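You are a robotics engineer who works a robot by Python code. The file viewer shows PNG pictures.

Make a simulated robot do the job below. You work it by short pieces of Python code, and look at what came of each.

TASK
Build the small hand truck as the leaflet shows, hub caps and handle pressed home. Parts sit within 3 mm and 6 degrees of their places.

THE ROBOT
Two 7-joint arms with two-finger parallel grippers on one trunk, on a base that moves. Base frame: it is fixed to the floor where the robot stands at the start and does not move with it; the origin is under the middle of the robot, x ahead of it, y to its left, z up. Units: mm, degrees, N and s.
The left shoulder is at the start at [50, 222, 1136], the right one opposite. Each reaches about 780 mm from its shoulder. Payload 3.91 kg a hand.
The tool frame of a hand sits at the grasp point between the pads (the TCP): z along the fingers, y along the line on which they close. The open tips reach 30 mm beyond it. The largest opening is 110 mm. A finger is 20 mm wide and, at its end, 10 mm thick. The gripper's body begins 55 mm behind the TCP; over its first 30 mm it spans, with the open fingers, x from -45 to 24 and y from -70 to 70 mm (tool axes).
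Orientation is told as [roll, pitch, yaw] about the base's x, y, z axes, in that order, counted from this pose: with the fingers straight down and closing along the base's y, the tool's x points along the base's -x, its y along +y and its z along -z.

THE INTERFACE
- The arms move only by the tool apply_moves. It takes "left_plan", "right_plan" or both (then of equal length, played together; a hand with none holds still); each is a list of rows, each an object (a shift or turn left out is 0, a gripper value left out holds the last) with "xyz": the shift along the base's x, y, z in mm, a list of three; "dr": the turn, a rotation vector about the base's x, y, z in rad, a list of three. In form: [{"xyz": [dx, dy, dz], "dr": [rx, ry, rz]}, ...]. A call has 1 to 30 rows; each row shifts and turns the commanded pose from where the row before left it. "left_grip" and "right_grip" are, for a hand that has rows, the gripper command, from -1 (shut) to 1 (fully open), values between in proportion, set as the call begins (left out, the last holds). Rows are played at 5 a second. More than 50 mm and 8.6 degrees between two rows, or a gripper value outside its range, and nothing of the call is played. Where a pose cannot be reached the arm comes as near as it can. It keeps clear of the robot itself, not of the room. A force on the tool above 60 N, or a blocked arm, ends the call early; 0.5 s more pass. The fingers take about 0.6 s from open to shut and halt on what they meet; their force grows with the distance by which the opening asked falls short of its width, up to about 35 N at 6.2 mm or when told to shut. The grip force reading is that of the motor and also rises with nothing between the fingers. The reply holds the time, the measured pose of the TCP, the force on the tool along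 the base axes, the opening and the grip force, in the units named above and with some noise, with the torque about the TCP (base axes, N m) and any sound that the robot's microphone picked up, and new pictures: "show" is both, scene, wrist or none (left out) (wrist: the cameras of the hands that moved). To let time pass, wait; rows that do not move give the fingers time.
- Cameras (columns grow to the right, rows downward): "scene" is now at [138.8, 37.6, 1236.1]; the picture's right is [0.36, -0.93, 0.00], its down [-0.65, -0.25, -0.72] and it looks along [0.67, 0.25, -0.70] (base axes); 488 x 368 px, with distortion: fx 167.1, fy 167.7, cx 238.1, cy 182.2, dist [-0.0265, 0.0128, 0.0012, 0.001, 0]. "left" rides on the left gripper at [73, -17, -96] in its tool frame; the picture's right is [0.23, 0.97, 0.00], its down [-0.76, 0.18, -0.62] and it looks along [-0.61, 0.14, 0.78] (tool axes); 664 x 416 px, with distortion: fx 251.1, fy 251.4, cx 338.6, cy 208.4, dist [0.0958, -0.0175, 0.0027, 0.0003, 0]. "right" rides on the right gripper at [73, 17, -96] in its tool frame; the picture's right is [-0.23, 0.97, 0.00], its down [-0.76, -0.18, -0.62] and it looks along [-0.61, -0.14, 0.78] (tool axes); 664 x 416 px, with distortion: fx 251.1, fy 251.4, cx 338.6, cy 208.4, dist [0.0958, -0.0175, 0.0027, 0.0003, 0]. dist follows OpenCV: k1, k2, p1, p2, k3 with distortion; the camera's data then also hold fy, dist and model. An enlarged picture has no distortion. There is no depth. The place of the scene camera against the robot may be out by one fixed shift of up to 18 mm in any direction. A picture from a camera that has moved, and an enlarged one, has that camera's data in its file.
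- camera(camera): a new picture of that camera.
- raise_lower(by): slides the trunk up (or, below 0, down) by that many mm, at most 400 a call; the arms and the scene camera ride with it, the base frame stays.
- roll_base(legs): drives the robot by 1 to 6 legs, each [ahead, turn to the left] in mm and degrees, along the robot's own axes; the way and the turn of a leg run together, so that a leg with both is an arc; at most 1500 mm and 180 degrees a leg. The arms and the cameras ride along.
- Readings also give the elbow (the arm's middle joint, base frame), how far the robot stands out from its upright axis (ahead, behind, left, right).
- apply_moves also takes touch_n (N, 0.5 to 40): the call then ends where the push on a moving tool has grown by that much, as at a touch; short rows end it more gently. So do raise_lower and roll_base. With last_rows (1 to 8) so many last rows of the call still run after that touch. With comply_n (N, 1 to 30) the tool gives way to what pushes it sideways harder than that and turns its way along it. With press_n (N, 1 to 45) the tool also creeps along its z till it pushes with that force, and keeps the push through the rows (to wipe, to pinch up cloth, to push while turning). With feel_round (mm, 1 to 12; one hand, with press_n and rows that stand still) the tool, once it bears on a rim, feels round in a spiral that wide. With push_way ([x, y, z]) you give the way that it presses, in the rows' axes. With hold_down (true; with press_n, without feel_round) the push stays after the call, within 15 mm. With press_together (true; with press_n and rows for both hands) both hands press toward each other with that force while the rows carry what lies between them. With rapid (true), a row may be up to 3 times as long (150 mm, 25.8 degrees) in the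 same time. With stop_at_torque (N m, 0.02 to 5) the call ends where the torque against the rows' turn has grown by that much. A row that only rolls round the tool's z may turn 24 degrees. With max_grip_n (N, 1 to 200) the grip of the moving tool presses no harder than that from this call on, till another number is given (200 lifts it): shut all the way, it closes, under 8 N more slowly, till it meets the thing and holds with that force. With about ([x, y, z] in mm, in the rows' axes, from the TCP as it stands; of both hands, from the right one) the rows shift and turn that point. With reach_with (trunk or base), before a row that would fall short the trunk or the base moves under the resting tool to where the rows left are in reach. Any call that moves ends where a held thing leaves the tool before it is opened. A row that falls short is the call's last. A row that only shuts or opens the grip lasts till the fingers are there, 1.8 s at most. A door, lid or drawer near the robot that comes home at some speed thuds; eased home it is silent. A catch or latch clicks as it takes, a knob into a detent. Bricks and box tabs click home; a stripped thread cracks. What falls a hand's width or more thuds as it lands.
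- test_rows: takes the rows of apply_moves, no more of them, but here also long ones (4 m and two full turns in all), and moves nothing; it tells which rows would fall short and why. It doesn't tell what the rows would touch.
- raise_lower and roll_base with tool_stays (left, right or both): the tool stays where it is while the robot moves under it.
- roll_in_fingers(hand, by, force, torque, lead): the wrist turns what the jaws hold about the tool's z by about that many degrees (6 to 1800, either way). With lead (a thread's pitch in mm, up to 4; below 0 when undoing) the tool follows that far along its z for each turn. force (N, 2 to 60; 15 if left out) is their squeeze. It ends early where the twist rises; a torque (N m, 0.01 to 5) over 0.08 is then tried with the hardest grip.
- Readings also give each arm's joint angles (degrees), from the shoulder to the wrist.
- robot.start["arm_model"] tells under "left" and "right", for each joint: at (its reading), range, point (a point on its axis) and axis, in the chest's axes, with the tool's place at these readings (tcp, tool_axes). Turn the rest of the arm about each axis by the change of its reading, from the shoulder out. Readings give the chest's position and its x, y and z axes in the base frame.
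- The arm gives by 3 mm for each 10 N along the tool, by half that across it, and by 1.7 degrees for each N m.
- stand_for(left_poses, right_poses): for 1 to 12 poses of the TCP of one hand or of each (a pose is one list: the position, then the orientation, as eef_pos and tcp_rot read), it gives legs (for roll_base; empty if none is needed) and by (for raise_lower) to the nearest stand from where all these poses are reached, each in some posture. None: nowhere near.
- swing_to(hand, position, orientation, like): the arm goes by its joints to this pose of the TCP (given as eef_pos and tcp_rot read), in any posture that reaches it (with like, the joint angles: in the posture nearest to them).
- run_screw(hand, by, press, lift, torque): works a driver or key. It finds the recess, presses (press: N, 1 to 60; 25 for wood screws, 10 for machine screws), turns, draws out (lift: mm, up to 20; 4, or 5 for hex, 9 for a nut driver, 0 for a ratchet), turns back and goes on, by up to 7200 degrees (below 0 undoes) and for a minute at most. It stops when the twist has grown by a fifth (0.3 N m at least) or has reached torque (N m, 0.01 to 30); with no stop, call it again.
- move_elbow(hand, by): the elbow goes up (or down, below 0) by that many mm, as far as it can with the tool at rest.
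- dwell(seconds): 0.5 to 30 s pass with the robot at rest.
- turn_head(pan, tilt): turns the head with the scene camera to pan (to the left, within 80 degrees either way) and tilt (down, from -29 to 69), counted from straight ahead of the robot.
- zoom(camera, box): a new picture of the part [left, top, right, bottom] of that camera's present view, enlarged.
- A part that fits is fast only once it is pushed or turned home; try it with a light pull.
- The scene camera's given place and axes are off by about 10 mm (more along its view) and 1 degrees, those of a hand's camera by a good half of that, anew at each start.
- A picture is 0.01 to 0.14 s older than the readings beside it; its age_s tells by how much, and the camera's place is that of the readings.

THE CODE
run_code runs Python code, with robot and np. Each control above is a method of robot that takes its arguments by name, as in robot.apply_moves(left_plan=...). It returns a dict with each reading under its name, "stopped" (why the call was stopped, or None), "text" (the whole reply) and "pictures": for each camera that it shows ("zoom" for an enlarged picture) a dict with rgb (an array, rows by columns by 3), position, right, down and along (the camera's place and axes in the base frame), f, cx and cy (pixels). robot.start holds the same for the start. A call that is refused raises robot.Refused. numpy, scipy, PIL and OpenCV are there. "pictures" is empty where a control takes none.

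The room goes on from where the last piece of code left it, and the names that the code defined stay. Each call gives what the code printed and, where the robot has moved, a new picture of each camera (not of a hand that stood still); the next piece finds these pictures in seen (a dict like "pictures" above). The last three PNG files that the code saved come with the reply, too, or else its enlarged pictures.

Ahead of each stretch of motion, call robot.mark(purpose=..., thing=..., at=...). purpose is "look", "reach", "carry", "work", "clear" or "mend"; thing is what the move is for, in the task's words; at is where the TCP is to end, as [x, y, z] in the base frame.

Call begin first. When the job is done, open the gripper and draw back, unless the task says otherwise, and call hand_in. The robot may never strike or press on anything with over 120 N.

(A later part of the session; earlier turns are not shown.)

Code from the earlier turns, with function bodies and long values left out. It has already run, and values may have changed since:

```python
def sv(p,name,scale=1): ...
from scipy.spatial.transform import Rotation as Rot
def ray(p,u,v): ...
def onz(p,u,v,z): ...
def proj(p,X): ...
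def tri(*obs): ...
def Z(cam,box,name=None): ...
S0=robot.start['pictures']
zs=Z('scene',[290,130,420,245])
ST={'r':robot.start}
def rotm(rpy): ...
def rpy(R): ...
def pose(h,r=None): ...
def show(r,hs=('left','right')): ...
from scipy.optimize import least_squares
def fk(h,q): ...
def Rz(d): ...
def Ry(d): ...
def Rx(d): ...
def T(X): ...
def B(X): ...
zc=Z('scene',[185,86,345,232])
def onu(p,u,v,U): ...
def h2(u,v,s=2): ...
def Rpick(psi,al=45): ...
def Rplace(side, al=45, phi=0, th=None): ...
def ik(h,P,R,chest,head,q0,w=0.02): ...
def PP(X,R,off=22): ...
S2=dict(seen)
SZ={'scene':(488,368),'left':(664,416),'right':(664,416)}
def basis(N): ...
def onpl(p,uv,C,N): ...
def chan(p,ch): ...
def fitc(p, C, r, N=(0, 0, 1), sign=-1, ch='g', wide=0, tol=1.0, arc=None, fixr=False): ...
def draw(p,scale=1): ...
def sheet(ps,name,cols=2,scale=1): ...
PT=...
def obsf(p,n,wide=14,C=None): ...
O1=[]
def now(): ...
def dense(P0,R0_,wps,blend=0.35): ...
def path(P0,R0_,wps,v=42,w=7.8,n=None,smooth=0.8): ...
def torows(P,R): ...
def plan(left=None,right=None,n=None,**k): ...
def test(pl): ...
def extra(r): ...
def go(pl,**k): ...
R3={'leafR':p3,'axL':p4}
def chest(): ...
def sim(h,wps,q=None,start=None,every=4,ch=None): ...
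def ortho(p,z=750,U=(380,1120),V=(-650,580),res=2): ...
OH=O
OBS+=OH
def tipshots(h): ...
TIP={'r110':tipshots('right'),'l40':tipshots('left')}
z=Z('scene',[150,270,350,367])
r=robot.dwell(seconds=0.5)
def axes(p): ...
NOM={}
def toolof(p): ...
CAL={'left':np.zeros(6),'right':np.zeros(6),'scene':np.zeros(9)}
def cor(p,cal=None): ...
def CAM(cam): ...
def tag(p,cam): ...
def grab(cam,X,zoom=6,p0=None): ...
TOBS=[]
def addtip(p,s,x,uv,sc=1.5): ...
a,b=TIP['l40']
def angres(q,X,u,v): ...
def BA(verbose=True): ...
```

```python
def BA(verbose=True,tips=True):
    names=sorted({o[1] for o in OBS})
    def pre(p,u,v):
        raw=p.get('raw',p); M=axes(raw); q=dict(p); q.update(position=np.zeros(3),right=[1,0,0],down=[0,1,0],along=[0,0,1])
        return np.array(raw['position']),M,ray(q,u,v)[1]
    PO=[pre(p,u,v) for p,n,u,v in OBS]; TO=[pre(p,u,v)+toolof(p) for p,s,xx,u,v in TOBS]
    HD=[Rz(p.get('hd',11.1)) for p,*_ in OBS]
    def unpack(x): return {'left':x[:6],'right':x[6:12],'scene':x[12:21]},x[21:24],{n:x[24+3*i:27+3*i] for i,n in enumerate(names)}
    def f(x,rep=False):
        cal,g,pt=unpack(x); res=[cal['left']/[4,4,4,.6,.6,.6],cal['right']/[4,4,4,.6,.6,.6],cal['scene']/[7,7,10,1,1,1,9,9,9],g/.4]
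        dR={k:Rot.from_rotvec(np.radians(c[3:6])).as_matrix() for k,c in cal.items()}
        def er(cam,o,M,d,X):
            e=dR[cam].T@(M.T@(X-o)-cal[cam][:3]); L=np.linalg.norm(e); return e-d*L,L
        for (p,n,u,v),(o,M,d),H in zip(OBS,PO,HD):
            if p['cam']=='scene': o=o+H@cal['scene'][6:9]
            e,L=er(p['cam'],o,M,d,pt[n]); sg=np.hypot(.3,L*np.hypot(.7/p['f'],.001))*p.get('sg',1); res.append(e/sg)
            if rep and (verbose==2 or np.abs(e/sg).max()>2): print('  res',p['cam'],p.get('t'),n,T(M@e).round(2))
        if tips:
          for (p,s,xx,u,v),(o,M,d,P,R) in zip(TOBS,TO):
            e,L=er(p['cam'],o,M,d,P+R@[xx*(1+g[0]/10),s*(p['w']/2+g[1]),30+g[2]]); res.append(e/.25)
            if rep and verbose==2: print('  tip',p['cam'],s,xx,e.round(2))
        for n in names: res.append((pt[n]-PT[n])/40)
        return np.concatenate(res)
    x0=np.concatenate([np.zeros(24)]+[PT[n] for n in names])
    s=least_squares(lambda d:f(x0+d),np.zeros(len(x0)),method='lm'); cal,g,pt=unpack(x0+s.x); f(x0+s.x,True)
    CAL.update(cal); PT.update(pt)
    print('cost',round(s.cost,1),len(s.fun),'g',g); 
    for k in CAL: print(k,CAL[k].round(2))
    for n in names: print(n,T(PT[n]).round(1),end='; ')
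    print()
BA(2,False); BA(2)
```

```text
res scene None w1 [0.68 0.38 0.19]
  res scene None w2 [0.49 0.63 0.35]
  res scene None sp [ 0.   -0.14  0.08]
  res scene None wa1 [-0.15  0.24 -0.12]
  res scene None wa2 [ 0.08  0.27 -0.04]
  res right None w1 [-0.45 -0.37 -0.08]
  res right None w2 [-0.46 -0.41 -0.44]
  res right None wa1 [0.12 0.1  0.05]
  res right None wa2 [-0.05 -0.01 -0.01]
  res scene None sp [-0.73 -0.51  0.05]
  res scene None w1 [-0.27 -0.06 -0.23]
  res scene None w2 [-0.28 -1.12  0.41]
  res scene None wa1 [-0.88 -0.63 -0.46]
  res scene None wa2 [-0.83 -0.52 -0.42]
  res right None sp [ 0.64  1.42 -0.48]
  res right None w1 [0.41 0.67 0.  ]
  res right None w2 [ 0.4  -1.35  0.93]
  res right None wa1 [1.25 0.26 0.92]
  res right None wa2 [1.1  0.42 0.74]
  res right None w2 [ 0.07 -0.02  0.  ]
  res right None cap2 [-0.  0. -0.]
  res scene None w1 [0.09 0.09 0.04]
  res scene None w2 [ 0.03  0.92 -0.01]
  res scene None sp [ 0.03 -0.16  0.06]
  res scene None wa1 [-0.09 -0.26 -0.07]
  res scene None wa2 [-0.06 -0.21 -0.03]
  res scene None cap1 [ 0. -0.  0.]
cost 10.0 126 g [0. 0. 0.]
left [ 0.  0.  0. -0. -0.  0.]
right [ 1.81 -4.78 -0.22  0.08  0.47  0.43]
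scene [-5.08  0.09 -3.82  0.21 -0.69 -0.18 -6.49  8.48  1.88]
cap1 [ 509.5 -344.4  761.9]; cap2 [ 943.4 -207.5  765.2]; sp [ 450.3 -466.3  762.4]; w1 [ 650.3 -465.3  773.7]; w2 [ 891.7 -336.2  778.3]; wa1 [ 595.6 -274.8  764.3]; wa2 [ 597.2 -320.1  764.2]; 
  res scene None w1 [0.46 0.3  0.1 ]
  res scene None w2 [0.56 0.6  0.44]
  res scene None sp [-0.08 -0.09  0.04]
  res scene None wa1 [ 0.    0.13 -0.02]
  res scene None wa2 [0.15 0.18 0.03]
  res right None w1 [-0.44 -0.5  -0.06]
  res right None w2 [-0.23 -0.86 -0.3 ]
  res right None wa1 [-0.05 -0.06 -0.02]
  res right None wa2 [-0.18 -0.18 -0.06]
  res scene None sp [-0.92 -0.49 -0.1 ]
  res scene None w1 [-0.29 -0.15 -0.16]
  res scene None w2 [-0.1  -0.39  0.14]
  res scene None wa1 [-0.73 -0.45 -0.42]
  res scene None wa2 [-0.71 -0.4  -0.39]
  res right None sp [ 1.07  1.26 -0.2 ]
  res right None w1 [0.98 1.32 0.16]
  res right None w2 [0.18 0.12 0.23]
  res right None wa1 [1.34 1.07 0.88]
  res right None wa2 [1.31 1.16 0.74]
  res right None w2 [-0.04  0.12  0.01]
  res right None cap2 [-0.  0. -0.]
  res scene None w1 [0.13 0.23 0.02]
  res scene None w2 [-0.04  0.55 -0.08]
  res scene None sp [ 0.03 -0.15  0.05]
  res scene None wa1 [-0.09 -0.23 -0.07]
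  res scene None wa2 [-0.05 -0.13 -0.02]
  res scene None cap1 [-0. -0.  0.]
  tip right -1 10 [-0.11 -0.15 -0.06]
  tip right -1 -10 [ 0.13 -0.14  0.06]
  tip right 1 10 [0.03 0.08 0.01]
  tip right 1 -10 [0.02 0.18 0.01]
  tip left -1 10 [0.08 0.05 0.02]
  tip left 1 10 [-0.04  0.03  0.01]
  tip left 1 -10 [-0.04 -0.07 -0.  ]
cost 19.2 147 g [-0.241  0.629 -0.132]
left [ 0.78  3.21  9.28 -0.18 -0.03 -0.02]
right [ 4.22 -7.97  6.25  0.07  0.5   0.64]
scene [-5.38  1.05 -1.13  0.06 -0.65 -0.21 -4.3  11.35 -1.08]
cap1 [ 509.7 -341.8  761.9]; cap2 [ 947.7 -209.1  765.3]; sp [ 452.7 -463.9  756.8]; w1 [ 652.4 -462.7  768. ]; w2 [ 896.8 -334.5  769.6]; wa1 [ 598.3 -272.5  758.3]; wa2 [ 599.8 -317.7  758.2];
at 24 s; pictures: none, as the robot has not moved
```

```python
Rk=Rpick(60,45); Pk=B([452,-465,850])-Rk[:,2]*25
w=[(B([640,-480,980]),Rpick(48,50)),(Pk,Rk)]
q=sim('right',w); pl=plan(right=w); test(pl)
Pg=Pk-[0,0,90]
q=sim('right',[(Pg,Rk)],q,(Pk,Rk))
Rl=Rplace(-1)
for mid in (Rpick(-15,30),):
    print('--'); sim('right',[(B([560,-440,900]),mid),(B([700,-320,825]),Rl)],q,(Pg,Rk),every=3)
print('--'); sim('right',[(B([700,-320,825]),Rl)],q,(Pg,Rk),every=3)
```

```text
4 [ 83.  51. -86. 100. -96.  36.   1.] e0 elbow [ 425. -691. 1113.] wrist [ 652. -512. 1111.] tcp [ 768. -411. 1000.]
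8 [ 79.  79. -86. 122. -81.  37. -19.] e0 elbow [ 295. -745. 1121.] wrist [ 535. -586. 1096.] tcp [ 631. -478.  973.]
12 [ 68.  98. -98. 138. -80.  27. -41.] e0 elbow [ 198. -744. 1140.] wrist [ 419. -595. 1028.] tcp [ 494. -480.  897.]
14 [  64.  103. -105.  141.  -80.   23.  -54.] e0 elbow [ 173. -738. 1151.] wrist [ 376. -597. 1002.] tcp [ 443. -480.  868.]
rows {'right_plan': 14}
every row is in reach
4 [  56.   89. -114.  128.  -75.    8.  -66.] e0 elbow [ 235. -747. 1113.] wrist [ 376. -597.  912.] tcp [ 443. -480.  778.]
--
3 [  52.   88. -105.  138. -161.   20.   38.] e0 elbow [ 238. -748. 1113.] wrist [ 381. -556.  951.] tcp [ 473. -470.  809.]
6 [  56.   79.  -97.  144. -159.   49.   64.] e8 elbow [ 281. -744. 1090.] wrist [ 410. -504.  994.] tcp [ 508. -458.  846.]
7 [  63.   73.  -98.  144. -155.   59.   71.] e12 elbow [ 311. -738. 1084.] wrist [ 427. -484. 1009.] tcp [ 520. -454.  858.]
8 [  68.   67.  -98.  144. -150.   70.   80.] e11 elbow [ 345. -728. 1082.] wrist [ 440. -461. 1027.] tcp [ 532. -450.  871.]
9 [  72.   61.  -97.  144. -145.   81.   88.] e4 elbow [ 374. -716. 1082.] wrist [ 449. -440. 1044.] tcp [ 544. -445.  883.]
12 [  73.   51.  -88.  133. -128.   88.  102.] e0 elbow [ 420. -688. 1077.] wrist [ 507. -413. 1066.] tcp [ 578. -425.  891.]
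15 [  70.   46.  -82.  119. -113.   80.  107.] e0 elbow [ 436. -672. 1061.] wrist [ 573. -418. 1059.] tcp [ 610. -398.  873.]
18 [  65.   41.  -77.  104. -100.   74.  111.] e0 elbow [ 446. -653. 1039.] wrist [ 630. -431. 1036.] tcp [ 641. -370.  856.]
21 [ 60.  35. -72.  89. -89.  68. 113.] e0 elbow [ 453. -631. 1012.] wrist [ 675. -446.  999.] tcp [ 673. -343.  839.]
24 [ 55.  30. -67.  77. -80.  63. 114.] e0 elbow [ 456. -607.  987.] wrist [ 700. -454.  959.] tcp [ 700. -320.  825.]
--
3 [  56.   83. -108.  128. -110.   15.   -6.] e0 elbow [ 261. -746. 1099.] wrist [ 412. -571.  926.] tcp [ 474. -461.  783.]
6 [  58.   75. -101.  126. -111.   26.   24.] e0 elbow [ 300. -739. 1080.] wrist [ 460. -544.  940.] tcp [ 510. -438.  790.]
9 [  61.   66.  -97.  120. -103.   35.   45.] e0 elbow [ 342. -725. 1066.] wrist [ 510. -520.  951.] tcp [ 547. -415.  797.]
12 [ 64.  57. -94. 112. -92.  41.  63.] e0 elbow [ 382. -706. 1055.] wrist [ 560. -500.  959.] tcp [ 584. -393.  804.]
15 [ 66.  49. -92. 102. -82.  46.  78.] e0 elbow [ 417. -682. 1048.] wrist [ 608. -483.  962.] tcp [ 621. -370.  810.]
18 [ 67.  41. -90.  91. -73.  49.  93.] e0 elbow [ 446. -654. 1041.] wrist [ 654. -469.  962.] tcp [ 657. -347.  817.]
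21 [ 67.  34. -88.  79. -65.  52. 107.] e0 elbow [ 471. -624. 1036.] wrist [ 694. -457.  960.] tcp [ 694. -324.  824.]
22 [ 67.  32. -88.  77. -63.  52. 110.] e0 elbow [ 475. -619. 1035.] wrist [ 700. -454.  959.] tcp [ 700. -320.  825.]
at 24 s; pictures: scene
```

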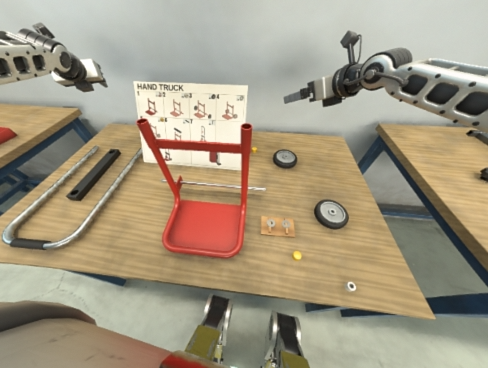

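```python
Pk=B([444,-479,845]); w=[(B([600,-485,945]),Rpick(50,50)),(Pk,Rk)]
pl=plan(right=w); test(pl)
robot.mark(purpose='reach',thing='spacer',at=list(Pk.round()))
r=go(pl,right_grip=-0.27)
p0=CAM('right'); ps=[];O=[]
for n in ('sp','cap1','wa1','wa2','w1'):
    p=grab('right',PT[n],p0=p0); O.append(obsf(p,n,6)); ps.append(p)
sheet(ps,'a.png',3)
TIP['r40']=tipshots('right'); sheet(TIP['r40'],'b.png',2,1.5)
```

```text
rows {'right_plan': 14}
every row is in reach
t 27.5 stopped: None
  right [567.4, -322.0, 846.4] [-0.1, 44.6, -103.3] F [0.3, 0.8, 0.9] T [0.03, -0.02, 0.02] w 39.5 gf 0.1 q [59.3, 98.9, -104.6, 139.1, -86.5, 19.0, -48.0]
right sp [ 450.638 -465.792  756.764] 5.13 [330.329 227.649] (0.001, 90)
right cap1 [ 507.166 -349.677  761.903] 10.01 [352.335 250.024] (0.003, 90)
right wa1 [ 597.147 -266.306  758.25 ] 11.63 [ 301.164 -415.336] (0.278, 50)
right wa2 [ 593.347 -321.516  758.215] 12.1 [ 309.729 -172.71 ] (0.317, 40)
right w1 [ 647.9   -463.386  768.049] 5.17 [303.651  99.363] (0.001, 90)
at 27 s; pictures: scene, right, a.png, b.png
```

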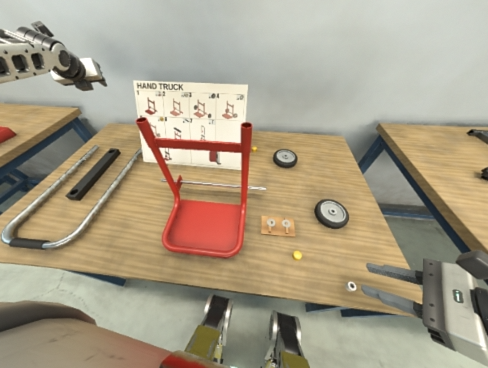

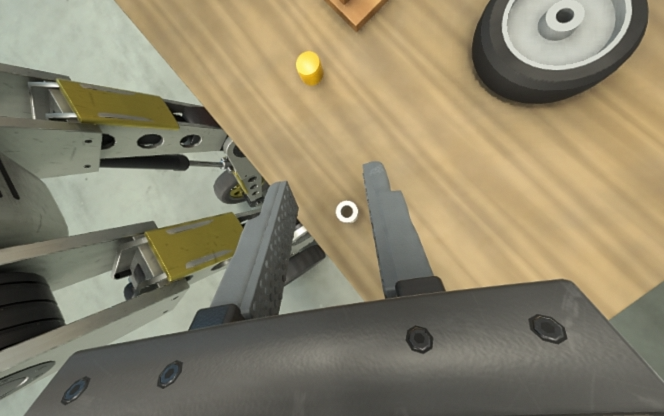

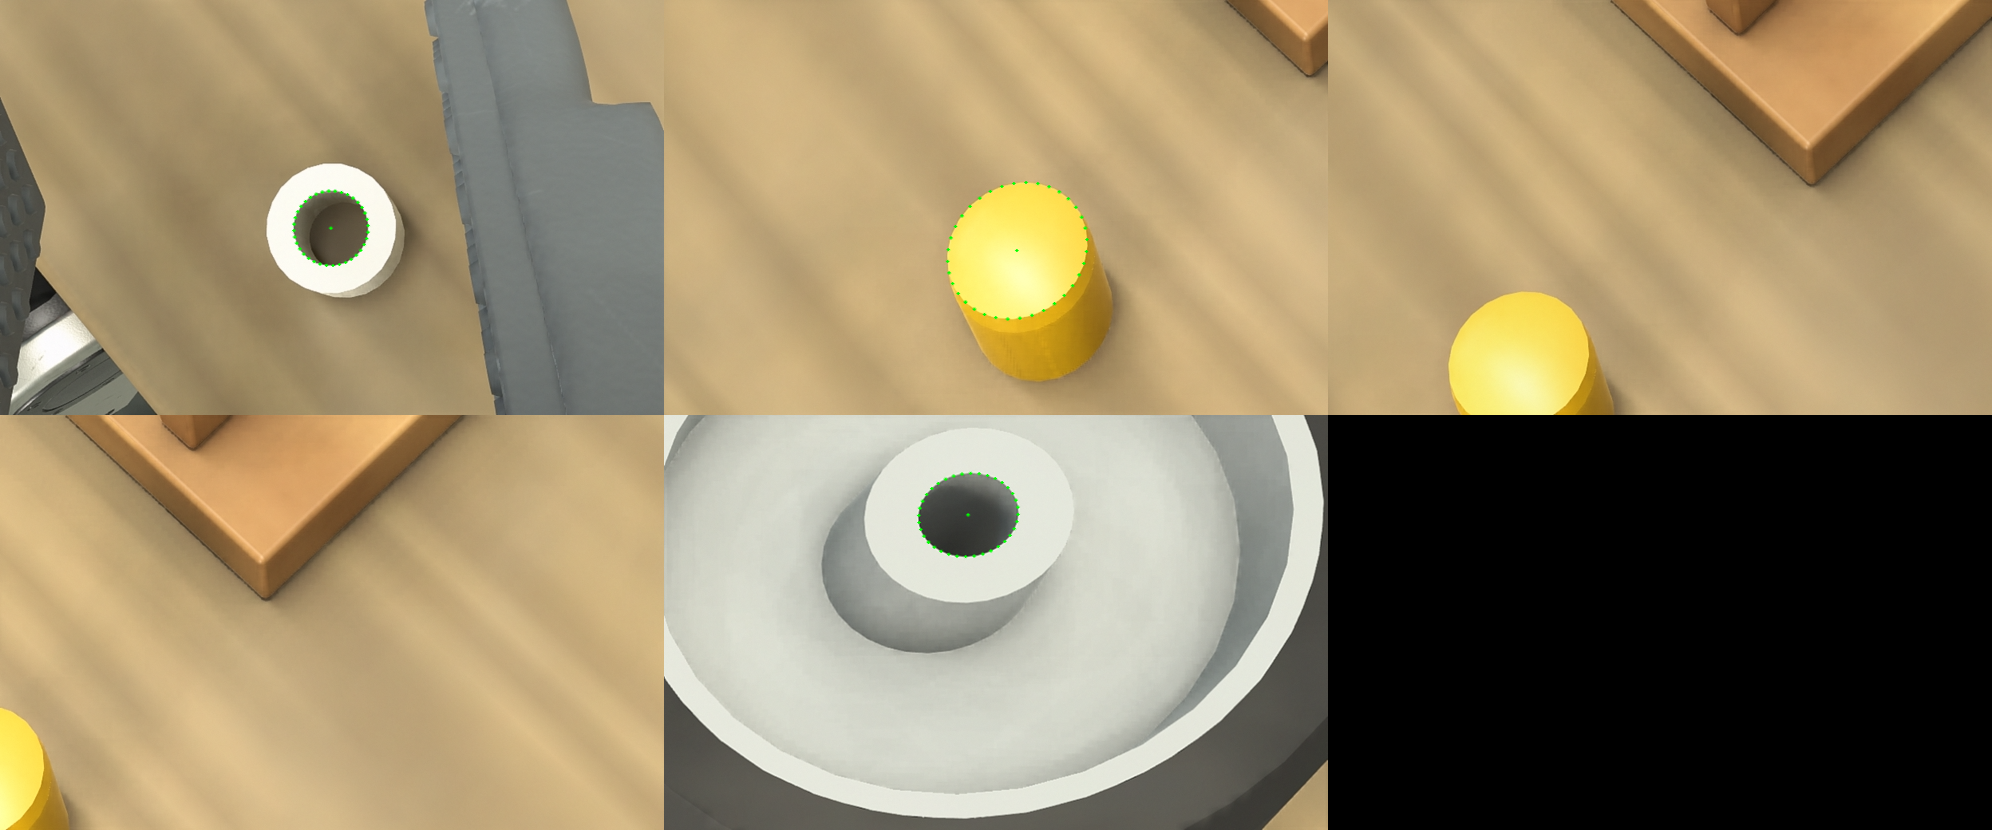

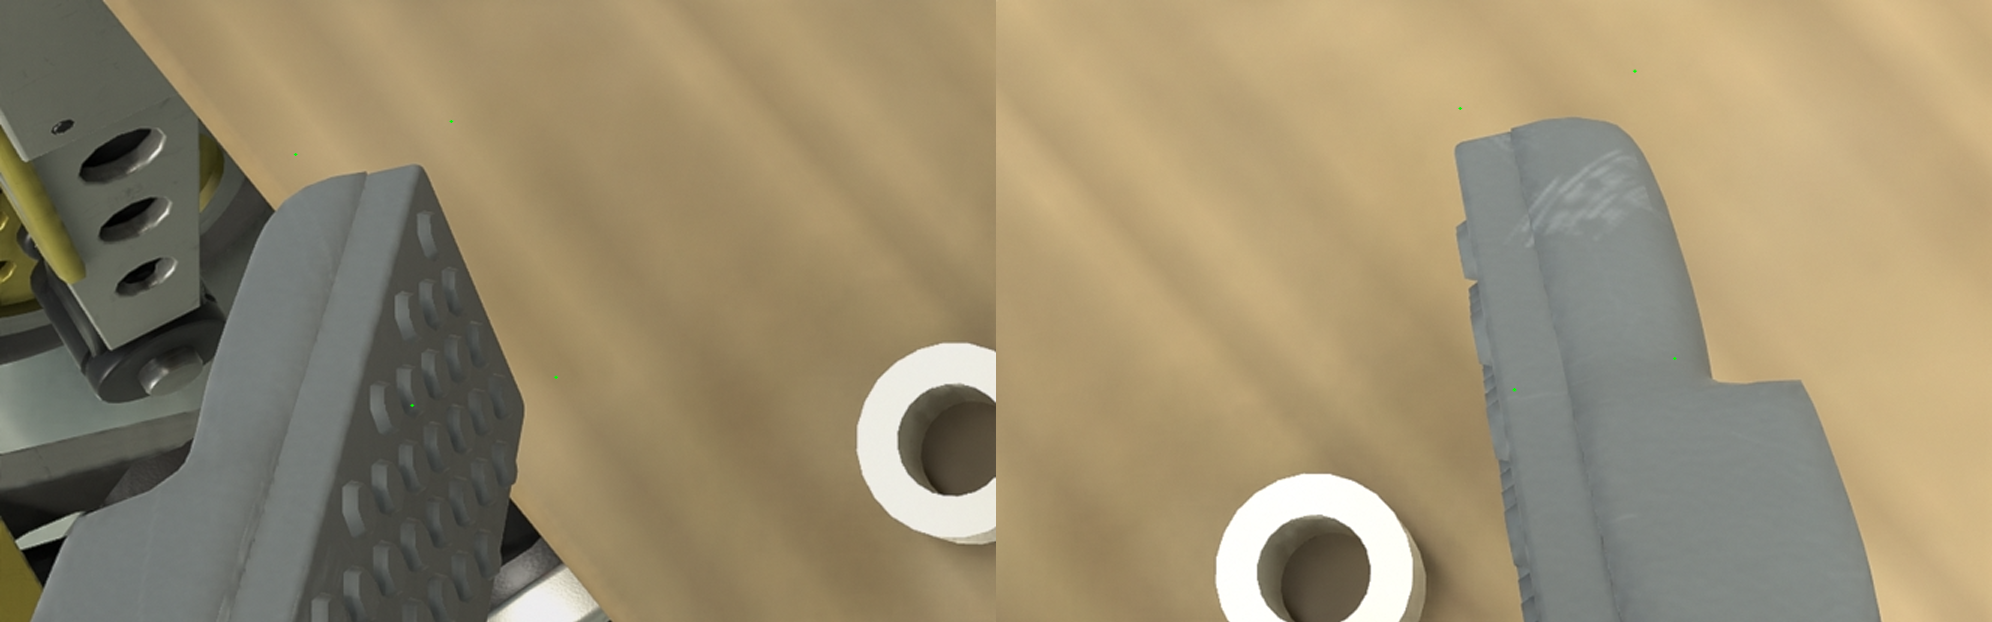

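```python
OBS+=[O[0],O[1],O[4]]
a,b=TIP['r40']; a['w']=b['w']=40.2
addtip(a,-1,10,(421,163)); addtip(a,-1,-10,(526,405)); addtip(b,1,10,(458,143))
def pose(h,r=None):
    if r is not None: return np.array(r[h+'_eef_pos'],float),rotm(r[h+'_tcp_rot'])
    p=robot.camera(camera=h)['pictures'][h]; p['cam']=h; return toolof(p)
def tag(p,cam):
    p['cam']=cam; p['hd']=ST['r']['robot x, y, heading'][2]; p['t']=ST['r']['time']
    if cam!='scene': p['w']=ST['r'][cam+'_grip_width']
    return cor(p)
P,R=pose('right'); print(P,rpy(R),Pk,rpy(Rk))
BA(2,False); BA(2)
S7=CAM('right')
z=Z('right',[0,40,330,416]); sv(z,'a.png',1.5)
for z_ in (650,745,850): print(z_,[T(onz(S7,*uv,z_)).round() for uv in ((62,320),(30,385),(100,330),(150,222),(60,85))])
```

```text
[ 565.643 -323.334  845.955] [  -0.156   44.724 -103.127] [ 566.356 -325.296  845.   ] [  -0.    45.  -102.7]
  res scene None w1 [0.62 0.29 0.21]
  res scene None w2 [0.67 0.96 0.46]
  res scene None sp [ 0.1  -0.06  0.06]
  res scene None wa1 [-0.04  0.28 -0.08]
  res scene None wa2 [ 0.14  0.3  -0.01]
  res right None w1 [-0.45 -0.27 -0.1 ]
  res right None w2 [-0.14 -0.68 -0.2 ]
  res right None wa1 [0.06 0.01 0.01]
  res right None wa2 [-0.08 -0.11 -0.03]
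  res scene None sp [-1.45 -0.53 -0.39]
  res scene None w1 [-0.44 -0.55  0.09]
  res scene None w2 [-0.24 -0.56  0.03]
  res scene None wa1 [-0.99 -0.82 -0.44]
  res scene None wa2 [-0.97 -0.77 -0.38]
  res right None sp [ 0.4   1.16 -0.45]
  res right None w1 [ 0.58  0.96 -0.  ]
  res right None w2 [ 0.1  -0.36  0.24]
  res right None wa1 [1.09 0.56 0.76]
  res right None wa2 [0.99 0.69 0.6 ]
  res right None w2 [-0.08 -0.07 -0.02]
  res right None cap2 [ 0. -0. -0.]
  res scene None w1 [0.2  0.35 0.03]
  res scene None w2 [-0.09  0.77 -0.15]
  res scene None sp [ 0.13 -0.45  0.17]
  res scene None wa1 [-0.02 -0.17 -0.03]
  res scene None wa2 [ 0.01 -0.08  0.01]
  res scene None cap1 [-0.26 -0.05 -0.1 ]
  res right 27.5 sp [0.03 0.09 0.01]
  res right 27.5 cap1 [0.09 0.02 0.03]
  res right 27.5 w1 [-0.01 -0.08 -0.02]
cost 11.7 135 g [0. 0. 0.]
left [-0.  0. -0. -0. -0.  0.]
right [ 2.02 -6.52 -2.88  0.06  0.41  0.58]
scene [-4.89 -0.99 -3.47  0.14 -0.67 -0.15 -9.58  9.69  3.  ]
cap1 [ 507.2 -343.4  761.3]; cap2 [ 944.7 -206.4  766. ]; sp [ 448.2 -466.2  761.5]; w1 [ 647.6 -464.1  775. ]; w2 [ 892.5 -335.6  776.7]; wa1 [ 593.5 -273.6  765. ]; wa2 [ 595.  -318.8  764.9]; 
  res scene None w1 [0.55 0.4  0.1 ]
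  res scene None w2 [0.76 1.08 0.52]
  res scene None sp [-0.06 -0.04  0.01]
  res scene None wa1 [0.22 0.2  0.07]
  res scene None wa2 [0.33 0.26 0.09]
  res right None w1 [-0.47 -0.46 -0.08]
  res right None w2 [ 0.04 -0.8  -0.06]
  res right None wa1 [-0.13 -0.13 -0.06]
  res right None wa2 [-0.24 -0.24 -0.08]
  res scene None sp [-2.14 -0.87 -0.49]
  res scene None w1 [-0.71 -0.65 -0.1 ]
  res scene None w2 [-0.02 -0.04 -0.01]
  res scene None wa1 [-0.97 -0.75 -0.46]
  res scene None wa2 [-1.03 -0.75 -0.45]
  res right None sp [-0.06  0.71 -0.41]
  res right None w1 [0.89 0.98 0.26]
  res right None w2 [0.48 0.64 0.53]
  res right None wa1 [1.03 1.3  0.62]
  res right None wa2 [1.02 1.25 0.5 ]
  res right None w2 [-0.18 -0.19 -0.04]
  res right None cap2 [-0.  0.  0.]
  res scene None w1 [0.36 0.4  0.13]
  res scene None w2 [-0.33  0.82 -0.43]
  res scene None sp [ 0.19 -0.54  0.21]
  res scene None wa1 [-0.01 -0.16 -0.02]
  res scene None wa2 [ 0.07 -0.03  0.04]
  res scene None cap1 [-0.38 -0.07 -0.15]
  res right 27.5 sp [0.16 0.17 0.02]
  res right 27.5 cap1 [0.13 0.03 0.05]
  res right 27.5 w1 [-0.03 -0.03 -0.04]
  tip right -1 10 [-0.04 -0.18 -0.03]
  tip right -1 -10 [ 0.14 -0.17  0.06]
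  tip right 1 10 [-0.04  0.09  0.04]
  tip right 1 -10 [-0.03  0.16  0.03]
  tip left -1 10 [0.08 0.05 0.03]
  tip left 1 10 [-0.04  0.05  0.02]
  tip left 1 -10 [-0.03 -0.08 -0.  ]
  tip right -1 10 [-0.03 -0.03 -0.01]
  tip right -1 -10 [-0.07  0.18 -0.01]
  tip right 1 10 [ 0.11  0.02 -0.01]
cost 23.1 165 g [-0.288  0.571 -0.083]
left [ 0.77  3.16  9.71 -0.16 -0.03 -0.03]
right [ 4.28 -7.24  6.34  0.38  0.48  0.6 ]
scene [-5.38 -0.21  0.75 -0.14 -0.69 -0.24 -7.69 11.93 -0.45]
cap1 [ 510.1 -341.8  752.3]; cap2 [ 948.8 -208.5  765.9]; sp [ 450.9 -464.8  753.2]; w1 [ 651.4 -462.6  765.3]; w2 [ 898.1 -333.5  765. ]; wa1 [ 596.9 -271.5  755.7]; wa2 [ 598.4 -316.9  755.6]; 
650 [array([  73., -310.,  650.]), array([  -1., -349.,  650.]), array([ 108., -355.,  650.]), array([ 237., -285.,  650.]), array([252., -34., 650.])]
745 [array([ 192., -367.,  745.]), array([ 140., -394.,  745.]), array([ 216., -398.,  745.]), array([ 305., -349.,  745.]), array([ 315., -176.,  745.])]
850 [array([ 322., -430.,  850.]), array([ 296., -444.,  850.]), array([ 335., -446.,  850.]), array([ 380., -421.,  850.]), array([ 385., -332.,  850.])]
at 27 s; pictures: a.png
```

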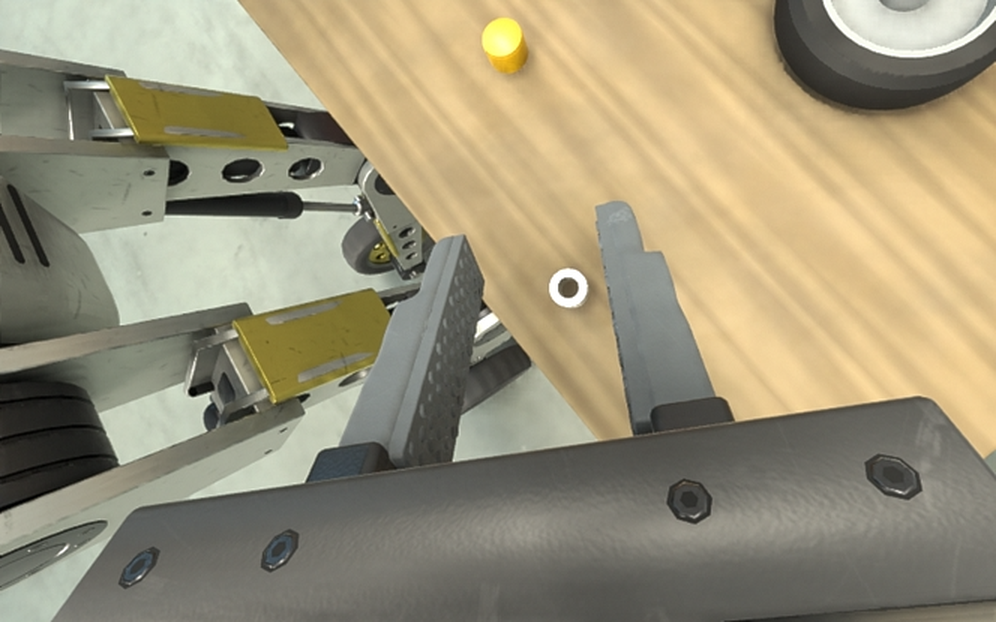

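```python
def ring(p,C,r,N=(0,0,1),step=8):
    a,b,N=basis(N); th=np.radians(np.arange(0,360,step)); p.setdefault('ov',[]).append(proj(p,np.array(C)+r*(np.outer(np.cos(th),a)+np.outer(np.sin(th),b))))
def recor(p): q=cor(p); q['ov']=[]; return q
pc=recor(O[1][0]); C,r_,_,_=fitc(pc,PT['cap1'],10); print('cap top r',r_); ring(pc,C-[0,0,16],10.8); ring(pc,C-[0,0,2],10.8)
psp=recor(O[0][0]); C,r_,_,_=fitc(psp,PT['sp'],9,sign=-1); print('sp r',r_); C,r2,_,_=fitc(psp,PT['sp'],5.2,sign=1); print(r2); ring(psp,C-[0,0,16],r2)
ps2=recor(OH[2][0]); C,r3,_,_=fitc(ps2,PT['sp'],5.2,sign=1,wide=2); ring(ps2,C-[0,0,16],r_)
pw=recor(O1[5][0]); C,r3,_,_=fitc(pw,PT['w1'],5.2,sign=1,wide=2); print('hole',r3); print('hub',fitc(pw,C,11,sign=-1)[1]); ring(pw,C-[0,0,8],50); ring(pw,C-[0,0,22],50); ring(pw,C-[0,0,3],36.5)
pw2=recor(OH[0][0]); C,r3,_,_=fitc(pw2,PT['w1'],5.2,sign=1,wide=2); ring(pw2,C-[0,0,8],50); ring(pw2,C-[0,0,22],50); ring(pw2,C-[0,0,3],36.5)
pc2=recor(OH[5][0]); C,r_,_,_=fitc(pc2,PT['cap1'],10,wide=2); ring(pc2,C-[0,0,16],10.8)
sheet([pc,psp,ps2,pc2],'a.png',2,1.5); sheet([pw,pw2],'b.png',2,1.5)
```

```text
cap top r 10.555820025189423
sp r 9.068369484600625
5.2230151555696835
hole 5.173866252930246
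hub 11.014282152205407
at 27 s; pictures: a.png, b.png
```

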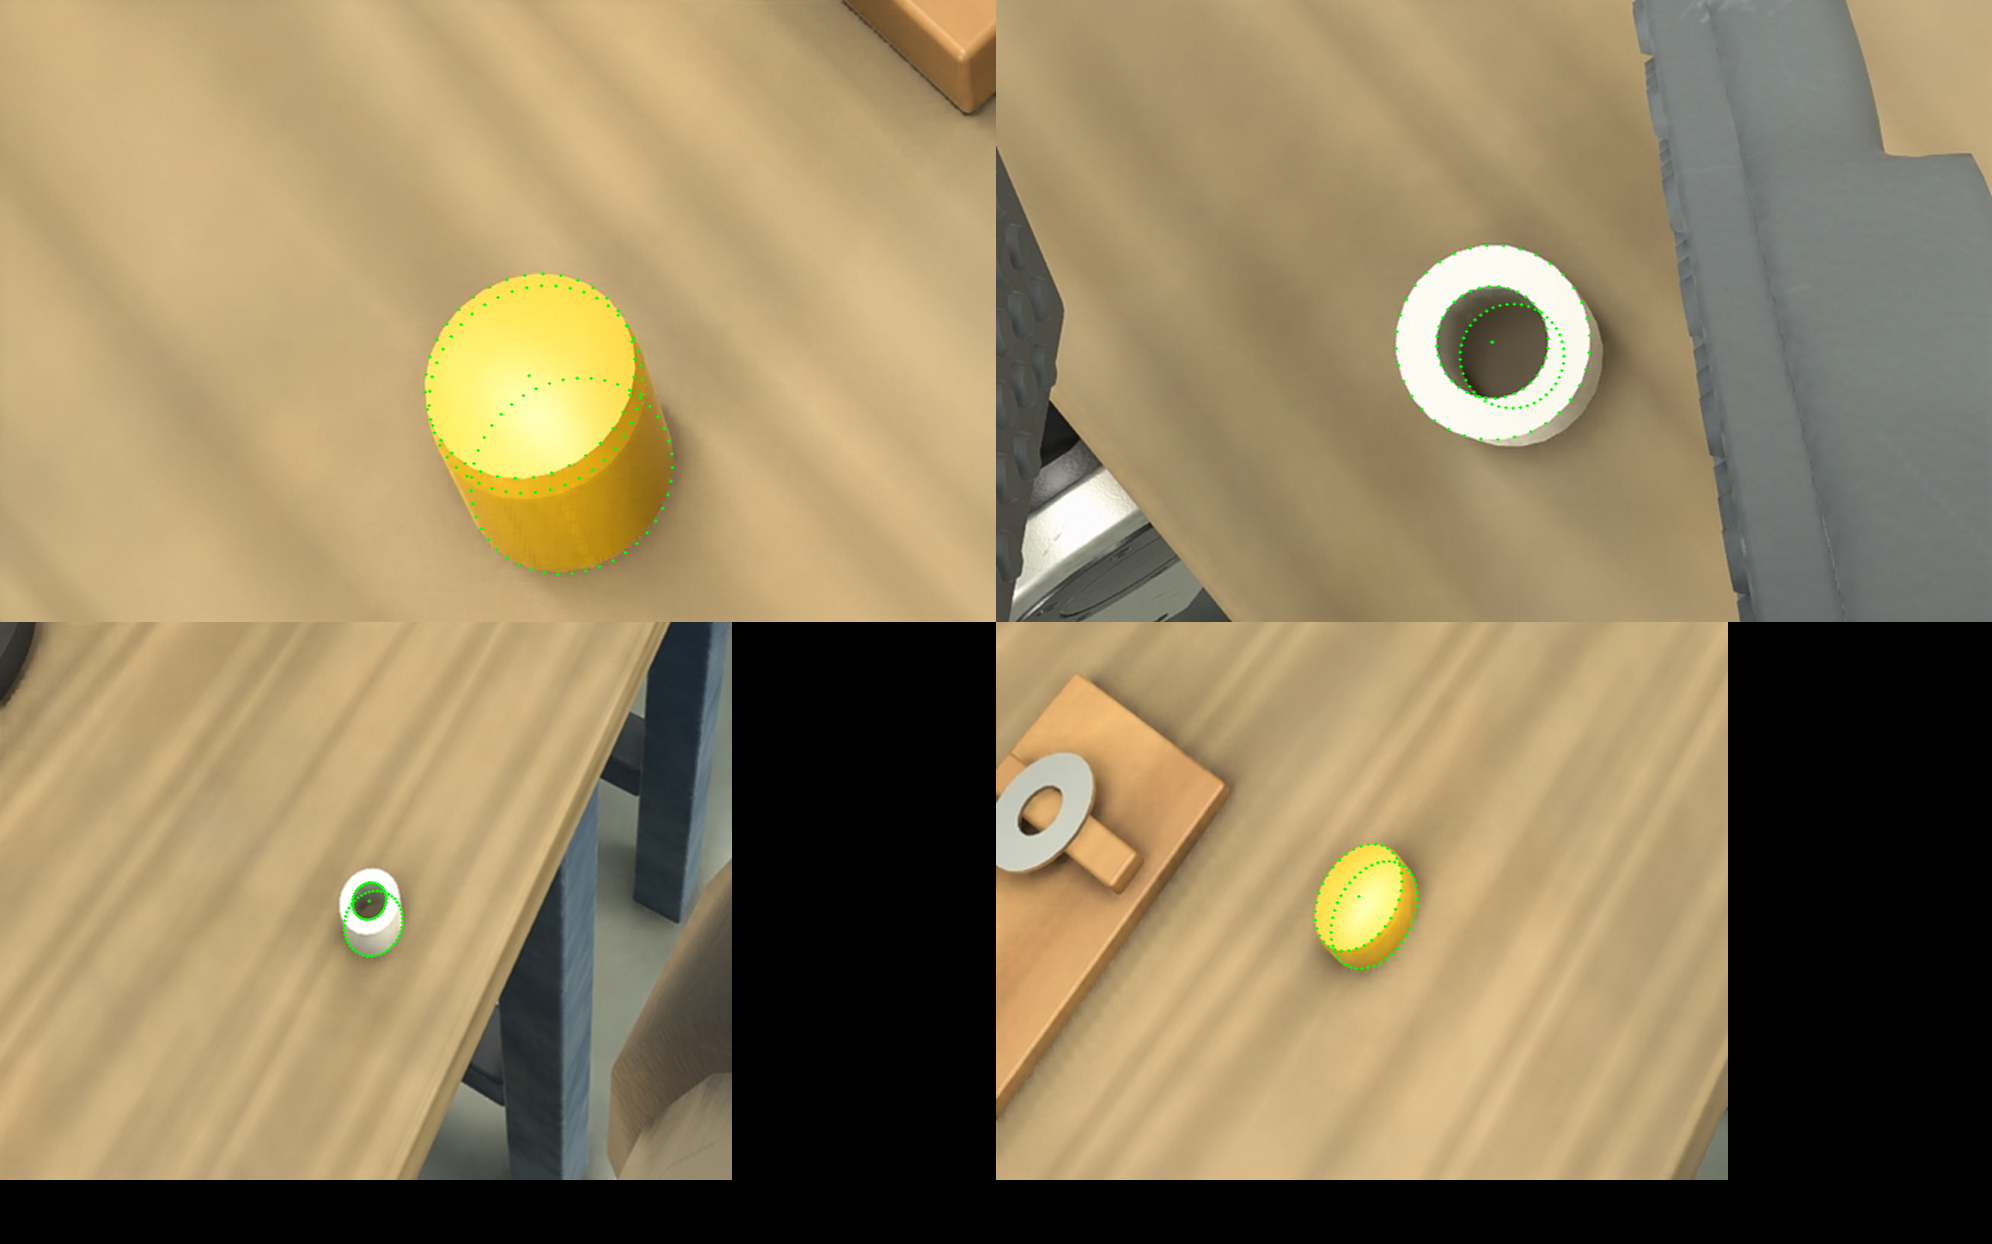

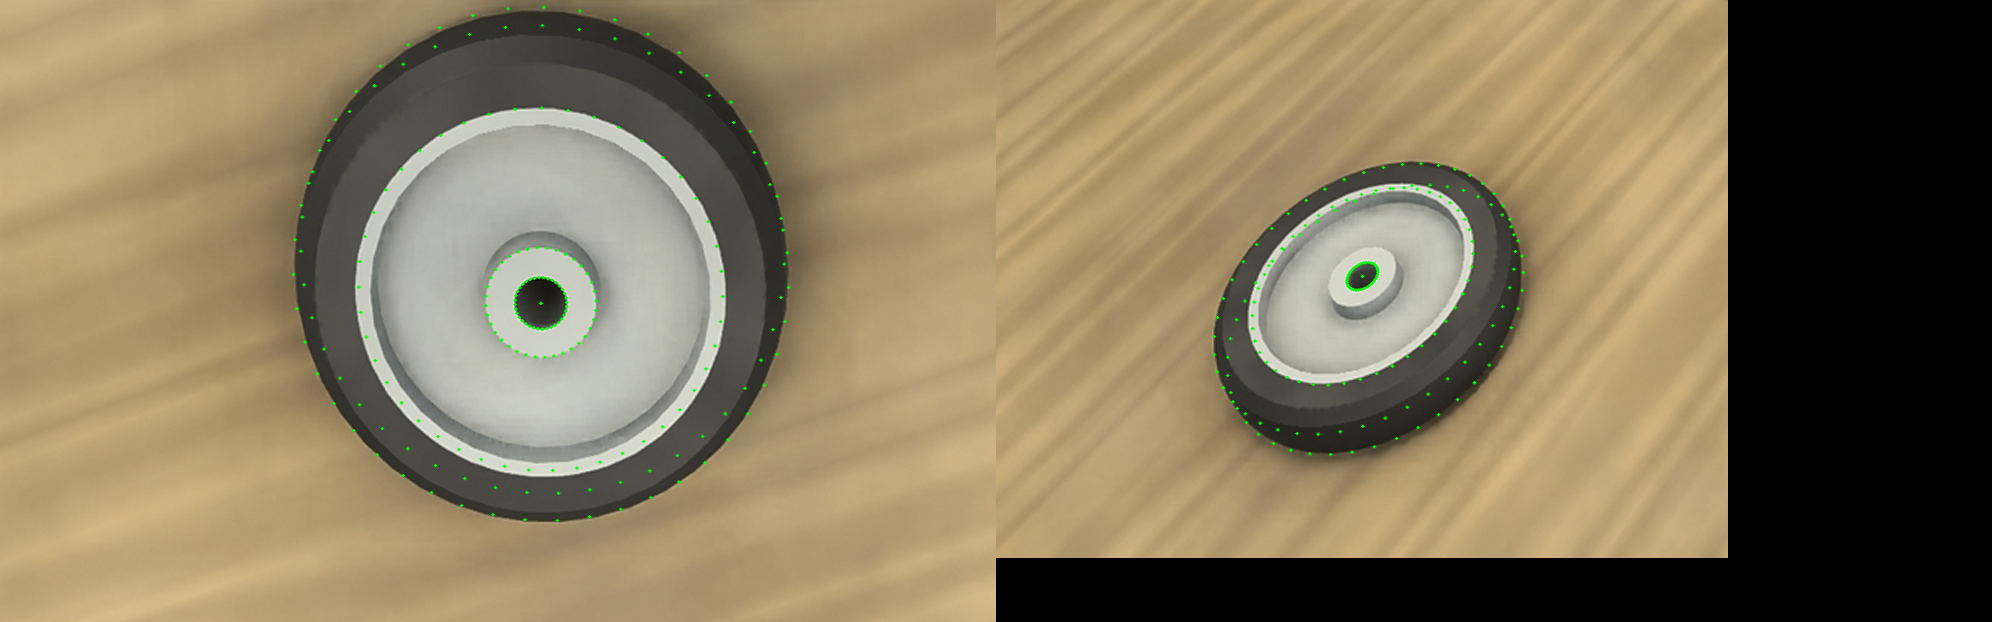

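```python
CORNER=np.array([-10,0,30.])
def gpose(top,R,depth,back=0.5):
    # finger corner 'depth' under the part's top centre
    f=R[:,2].copy(); f[2]=0; f/=np.linalg.norm(f)
    return np.array(top)-[0,0,depth]+f*back-R@CORNER
def rangefit(h,C,r,sign=-1,ch='g',N=(0,0,1),zoom=5,wide=3,arc=None,tol=1.0):
    p=grab(h,C,zoom); C2,r2,uv,q=fitc(p,C,r,N=N,sign=sign,ch=ch,wide=wide,arc=arc,tol=tol)
    X=p['position']+(C2-p['position'])*r/r2
    print('fit',T(C2).round(2),'r',round(r2,3),q,'-> by size',T(X).round(2)); return X,p,uv,C2
Pg=gpose(PT['sp'],Rk,14)
r=go(plan(right=[(Pg+[0,0,18],Rk)],v=35))
P,R=pose('right'); print('err',P-Pg-[0,0,18],rpy(R))
X,p,uv,_=rangefit('right',PT['sp'],9); osp=(p,'sp',*uv)
sheet([p,grab('scene',PT['sp'],4)],'a.png')
```

```text
t 28.4 stopped: None
  right [564.0, -323.6, 784.9] [0.2, 44.6, -102.6] F [-0.6, -0.3, 0.5] T [0.02, -0.02, 0.0] w 39.5 gf 0.1 q [53.2, 89.3, -109.7, 129.8, -87.8, 9.0, -52.7]
err [-1.724  0.382 -2.27 ] [  -0.139   44.694 -102.617]
fit [ 451.42 -464.14  753.23] r 9.064 (0.006, 87) -> by size [ 451.46 -464.35  754.25]
at 28 s; pictures: scene, right, a.png
```

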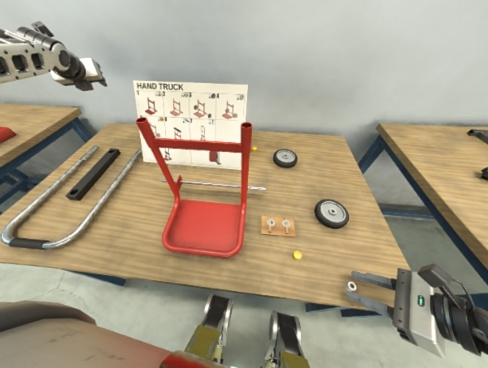

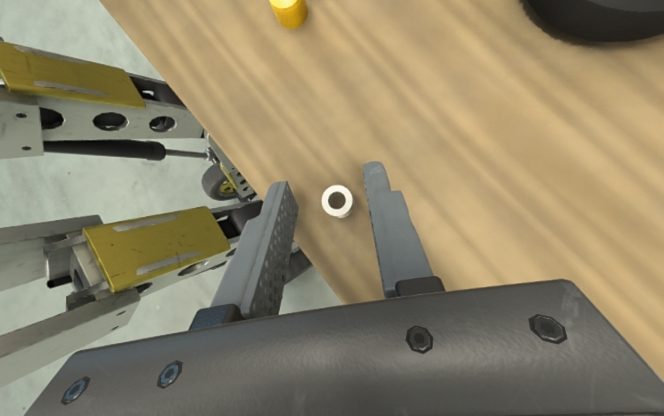

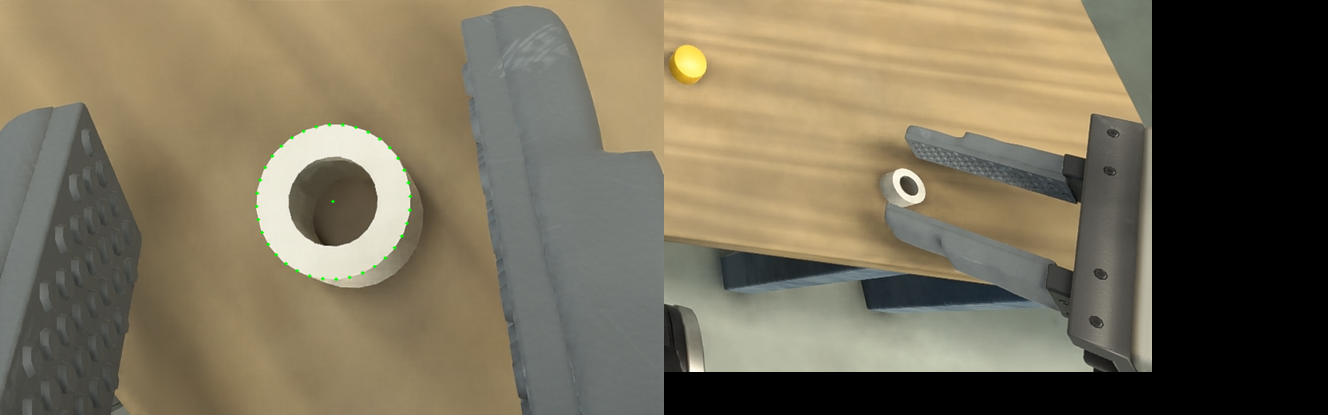

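```python
OBS.append(osp)
print('cam pose',P,'reading',ST['r']['right_eef_pos'])
top=B([451.4,-464.2,753.8]); Pg=gpose(top,Rk,13.5)
r=go(plan(right=[(Pg,Rk)],v=8),touch_n=4)
P,R=pose('right'); print('err',P-Pg,rpy(R),P)
X,p,uv,_=rangefit('right',PT['sp'],9.03); print('in tool',R.T@(X-P))
sheet([p,grab('scene',PT['sp'],4)],'a.png')
```

```text
cam pose [ 563.987 -322.616  783.244] reading [564.0, -323.6, 784.9]
t 29.5 stopped: None
  right [568.1, -322.4, 770.5] [0.1, 45.3, -102.5] F [0.3, -1.4, 0.1] T [-0.01, -0.03, -0.02] w 39.5 gf 0.1 q [51.4, 86.8, -109.6, 126.6, -77.3, 6.8, -63.8]
err [ 1.929 -2.462  0.47 ] [   0.177   45.315 -102.469] [ 567.95  -324.735  769.054]
fit [ 450.84 -466.15  753.23] r 9.061 (0.005, 89) -> by size [ 450.86 -466.26  753.67]
in tool [-1.39  -1.868 20.467]
at 30 s; pictures: scene, right, a.png
```

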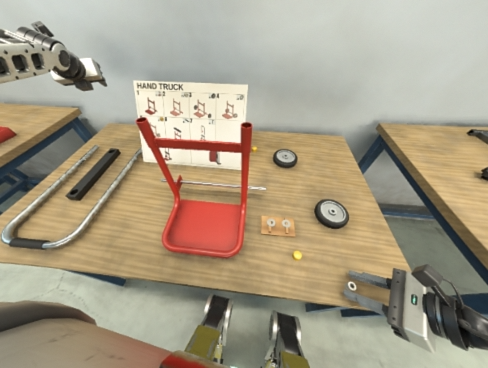

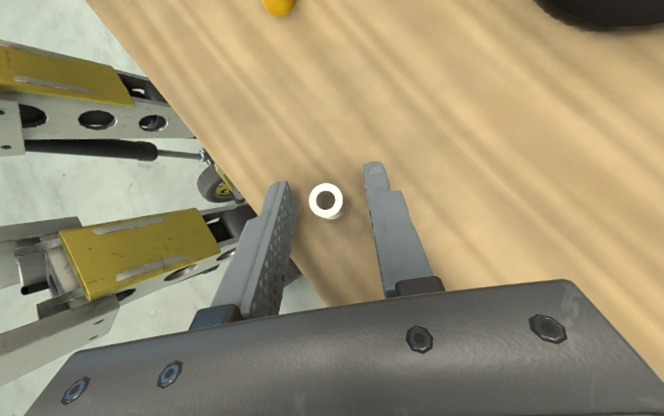

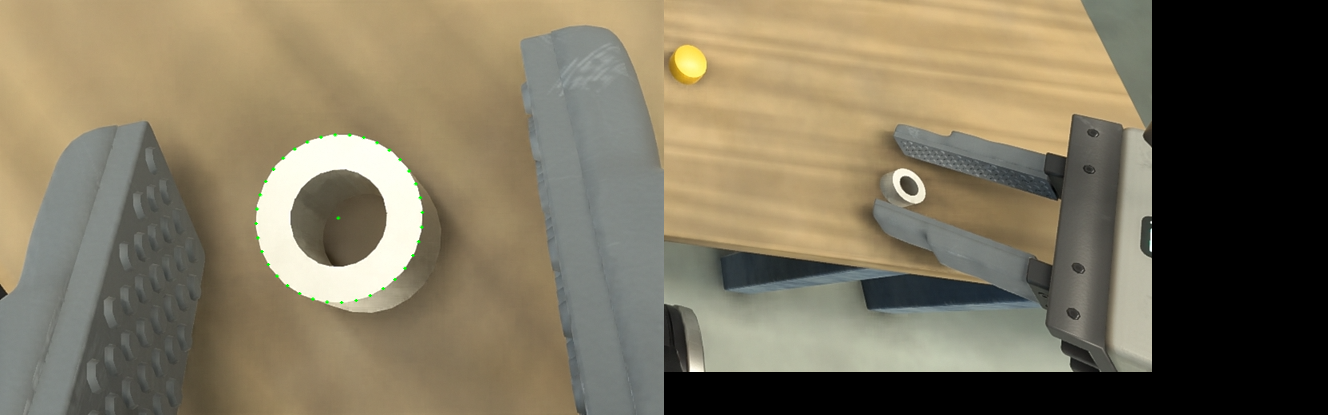

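```python
HOLD=[{'xyz':[0,0,0]}]
def grip(h,g,n=1,**k): return go({h+'_plan':HOLD*n},**{h+'_grip':g},**k)
r=grip('right',-1)
P,R=pose('right'); print(P,rpy(R))
X,p,uv,_=rangefit('right',PT['sp'],9.03); print('in tool',R.T@(X-P))
sheet([p,grab('scene',PT['sp'],4)],'a.png')
```

```text
t 30.1 stopped: None
  right [568.2, -322.4, 770.4] [0.1, 45.3, -102.5] F [0.0, -0.5, -0.8] T [0.02, -0.01, -0.02] w 16.6 gf 34.9 q [51.4, 86.8, -109.6, 126.6, -77.4, 6.8, -63.7]
[ 567.962 -324.77   768.947] [   0.191   45.3   -102.458]
fit [ 452.3  -467.07  753.23] r 9.065 (0.046, 63) -> by size [ 452.33 -467.19  753.73]
in tool [-1.305 -0.151 20.318]
at 30 s; pictures: scene, right, a.png
```

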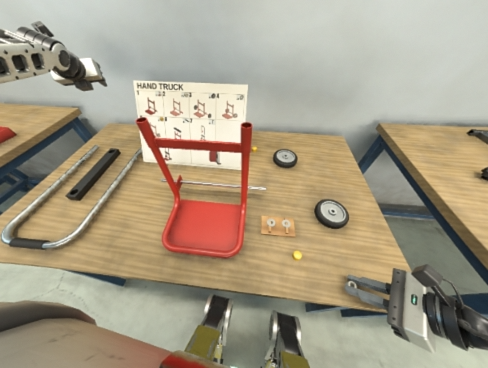

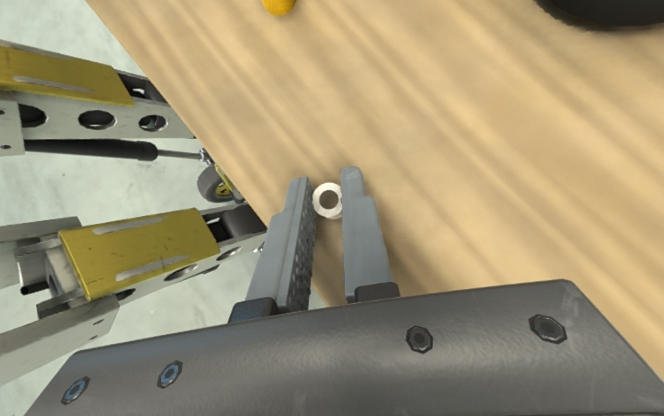

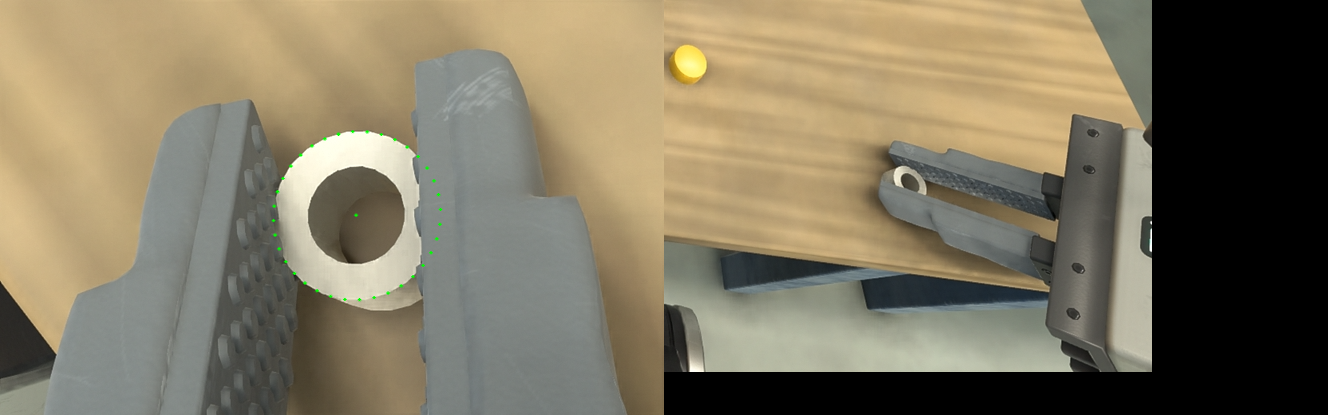

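```python
HELD={'right':dict(top=R.T@(X-P),ax=R.T@np.array([0,0,-1.]),h=16)}
p0=CAM('scene')
aR=tri((p0,266,189),(cor(dict(S2['right'],cam='right')),457,108.5)); aL=tri((p0,161,181),(cor(R3['axL']),309,195)); print(T(aR[0]),aR[1],T(aL[0]),aL[1])
pa=grab('scene',aR[0]); pb=grab('scene',aL[0])
N=B([0,1,0]); ring(pa,aR[0],4,N,30); ring(pb,aL[0],4,N,30)
sheet([pa,pb],'a.png',2,2)
```

```text
[ 694.541 -251.45   792.163] [0.8, 0.8] [693.463 106.944 790.184] [1.9, 1.9]
at 30 s; pictures: a.png
```

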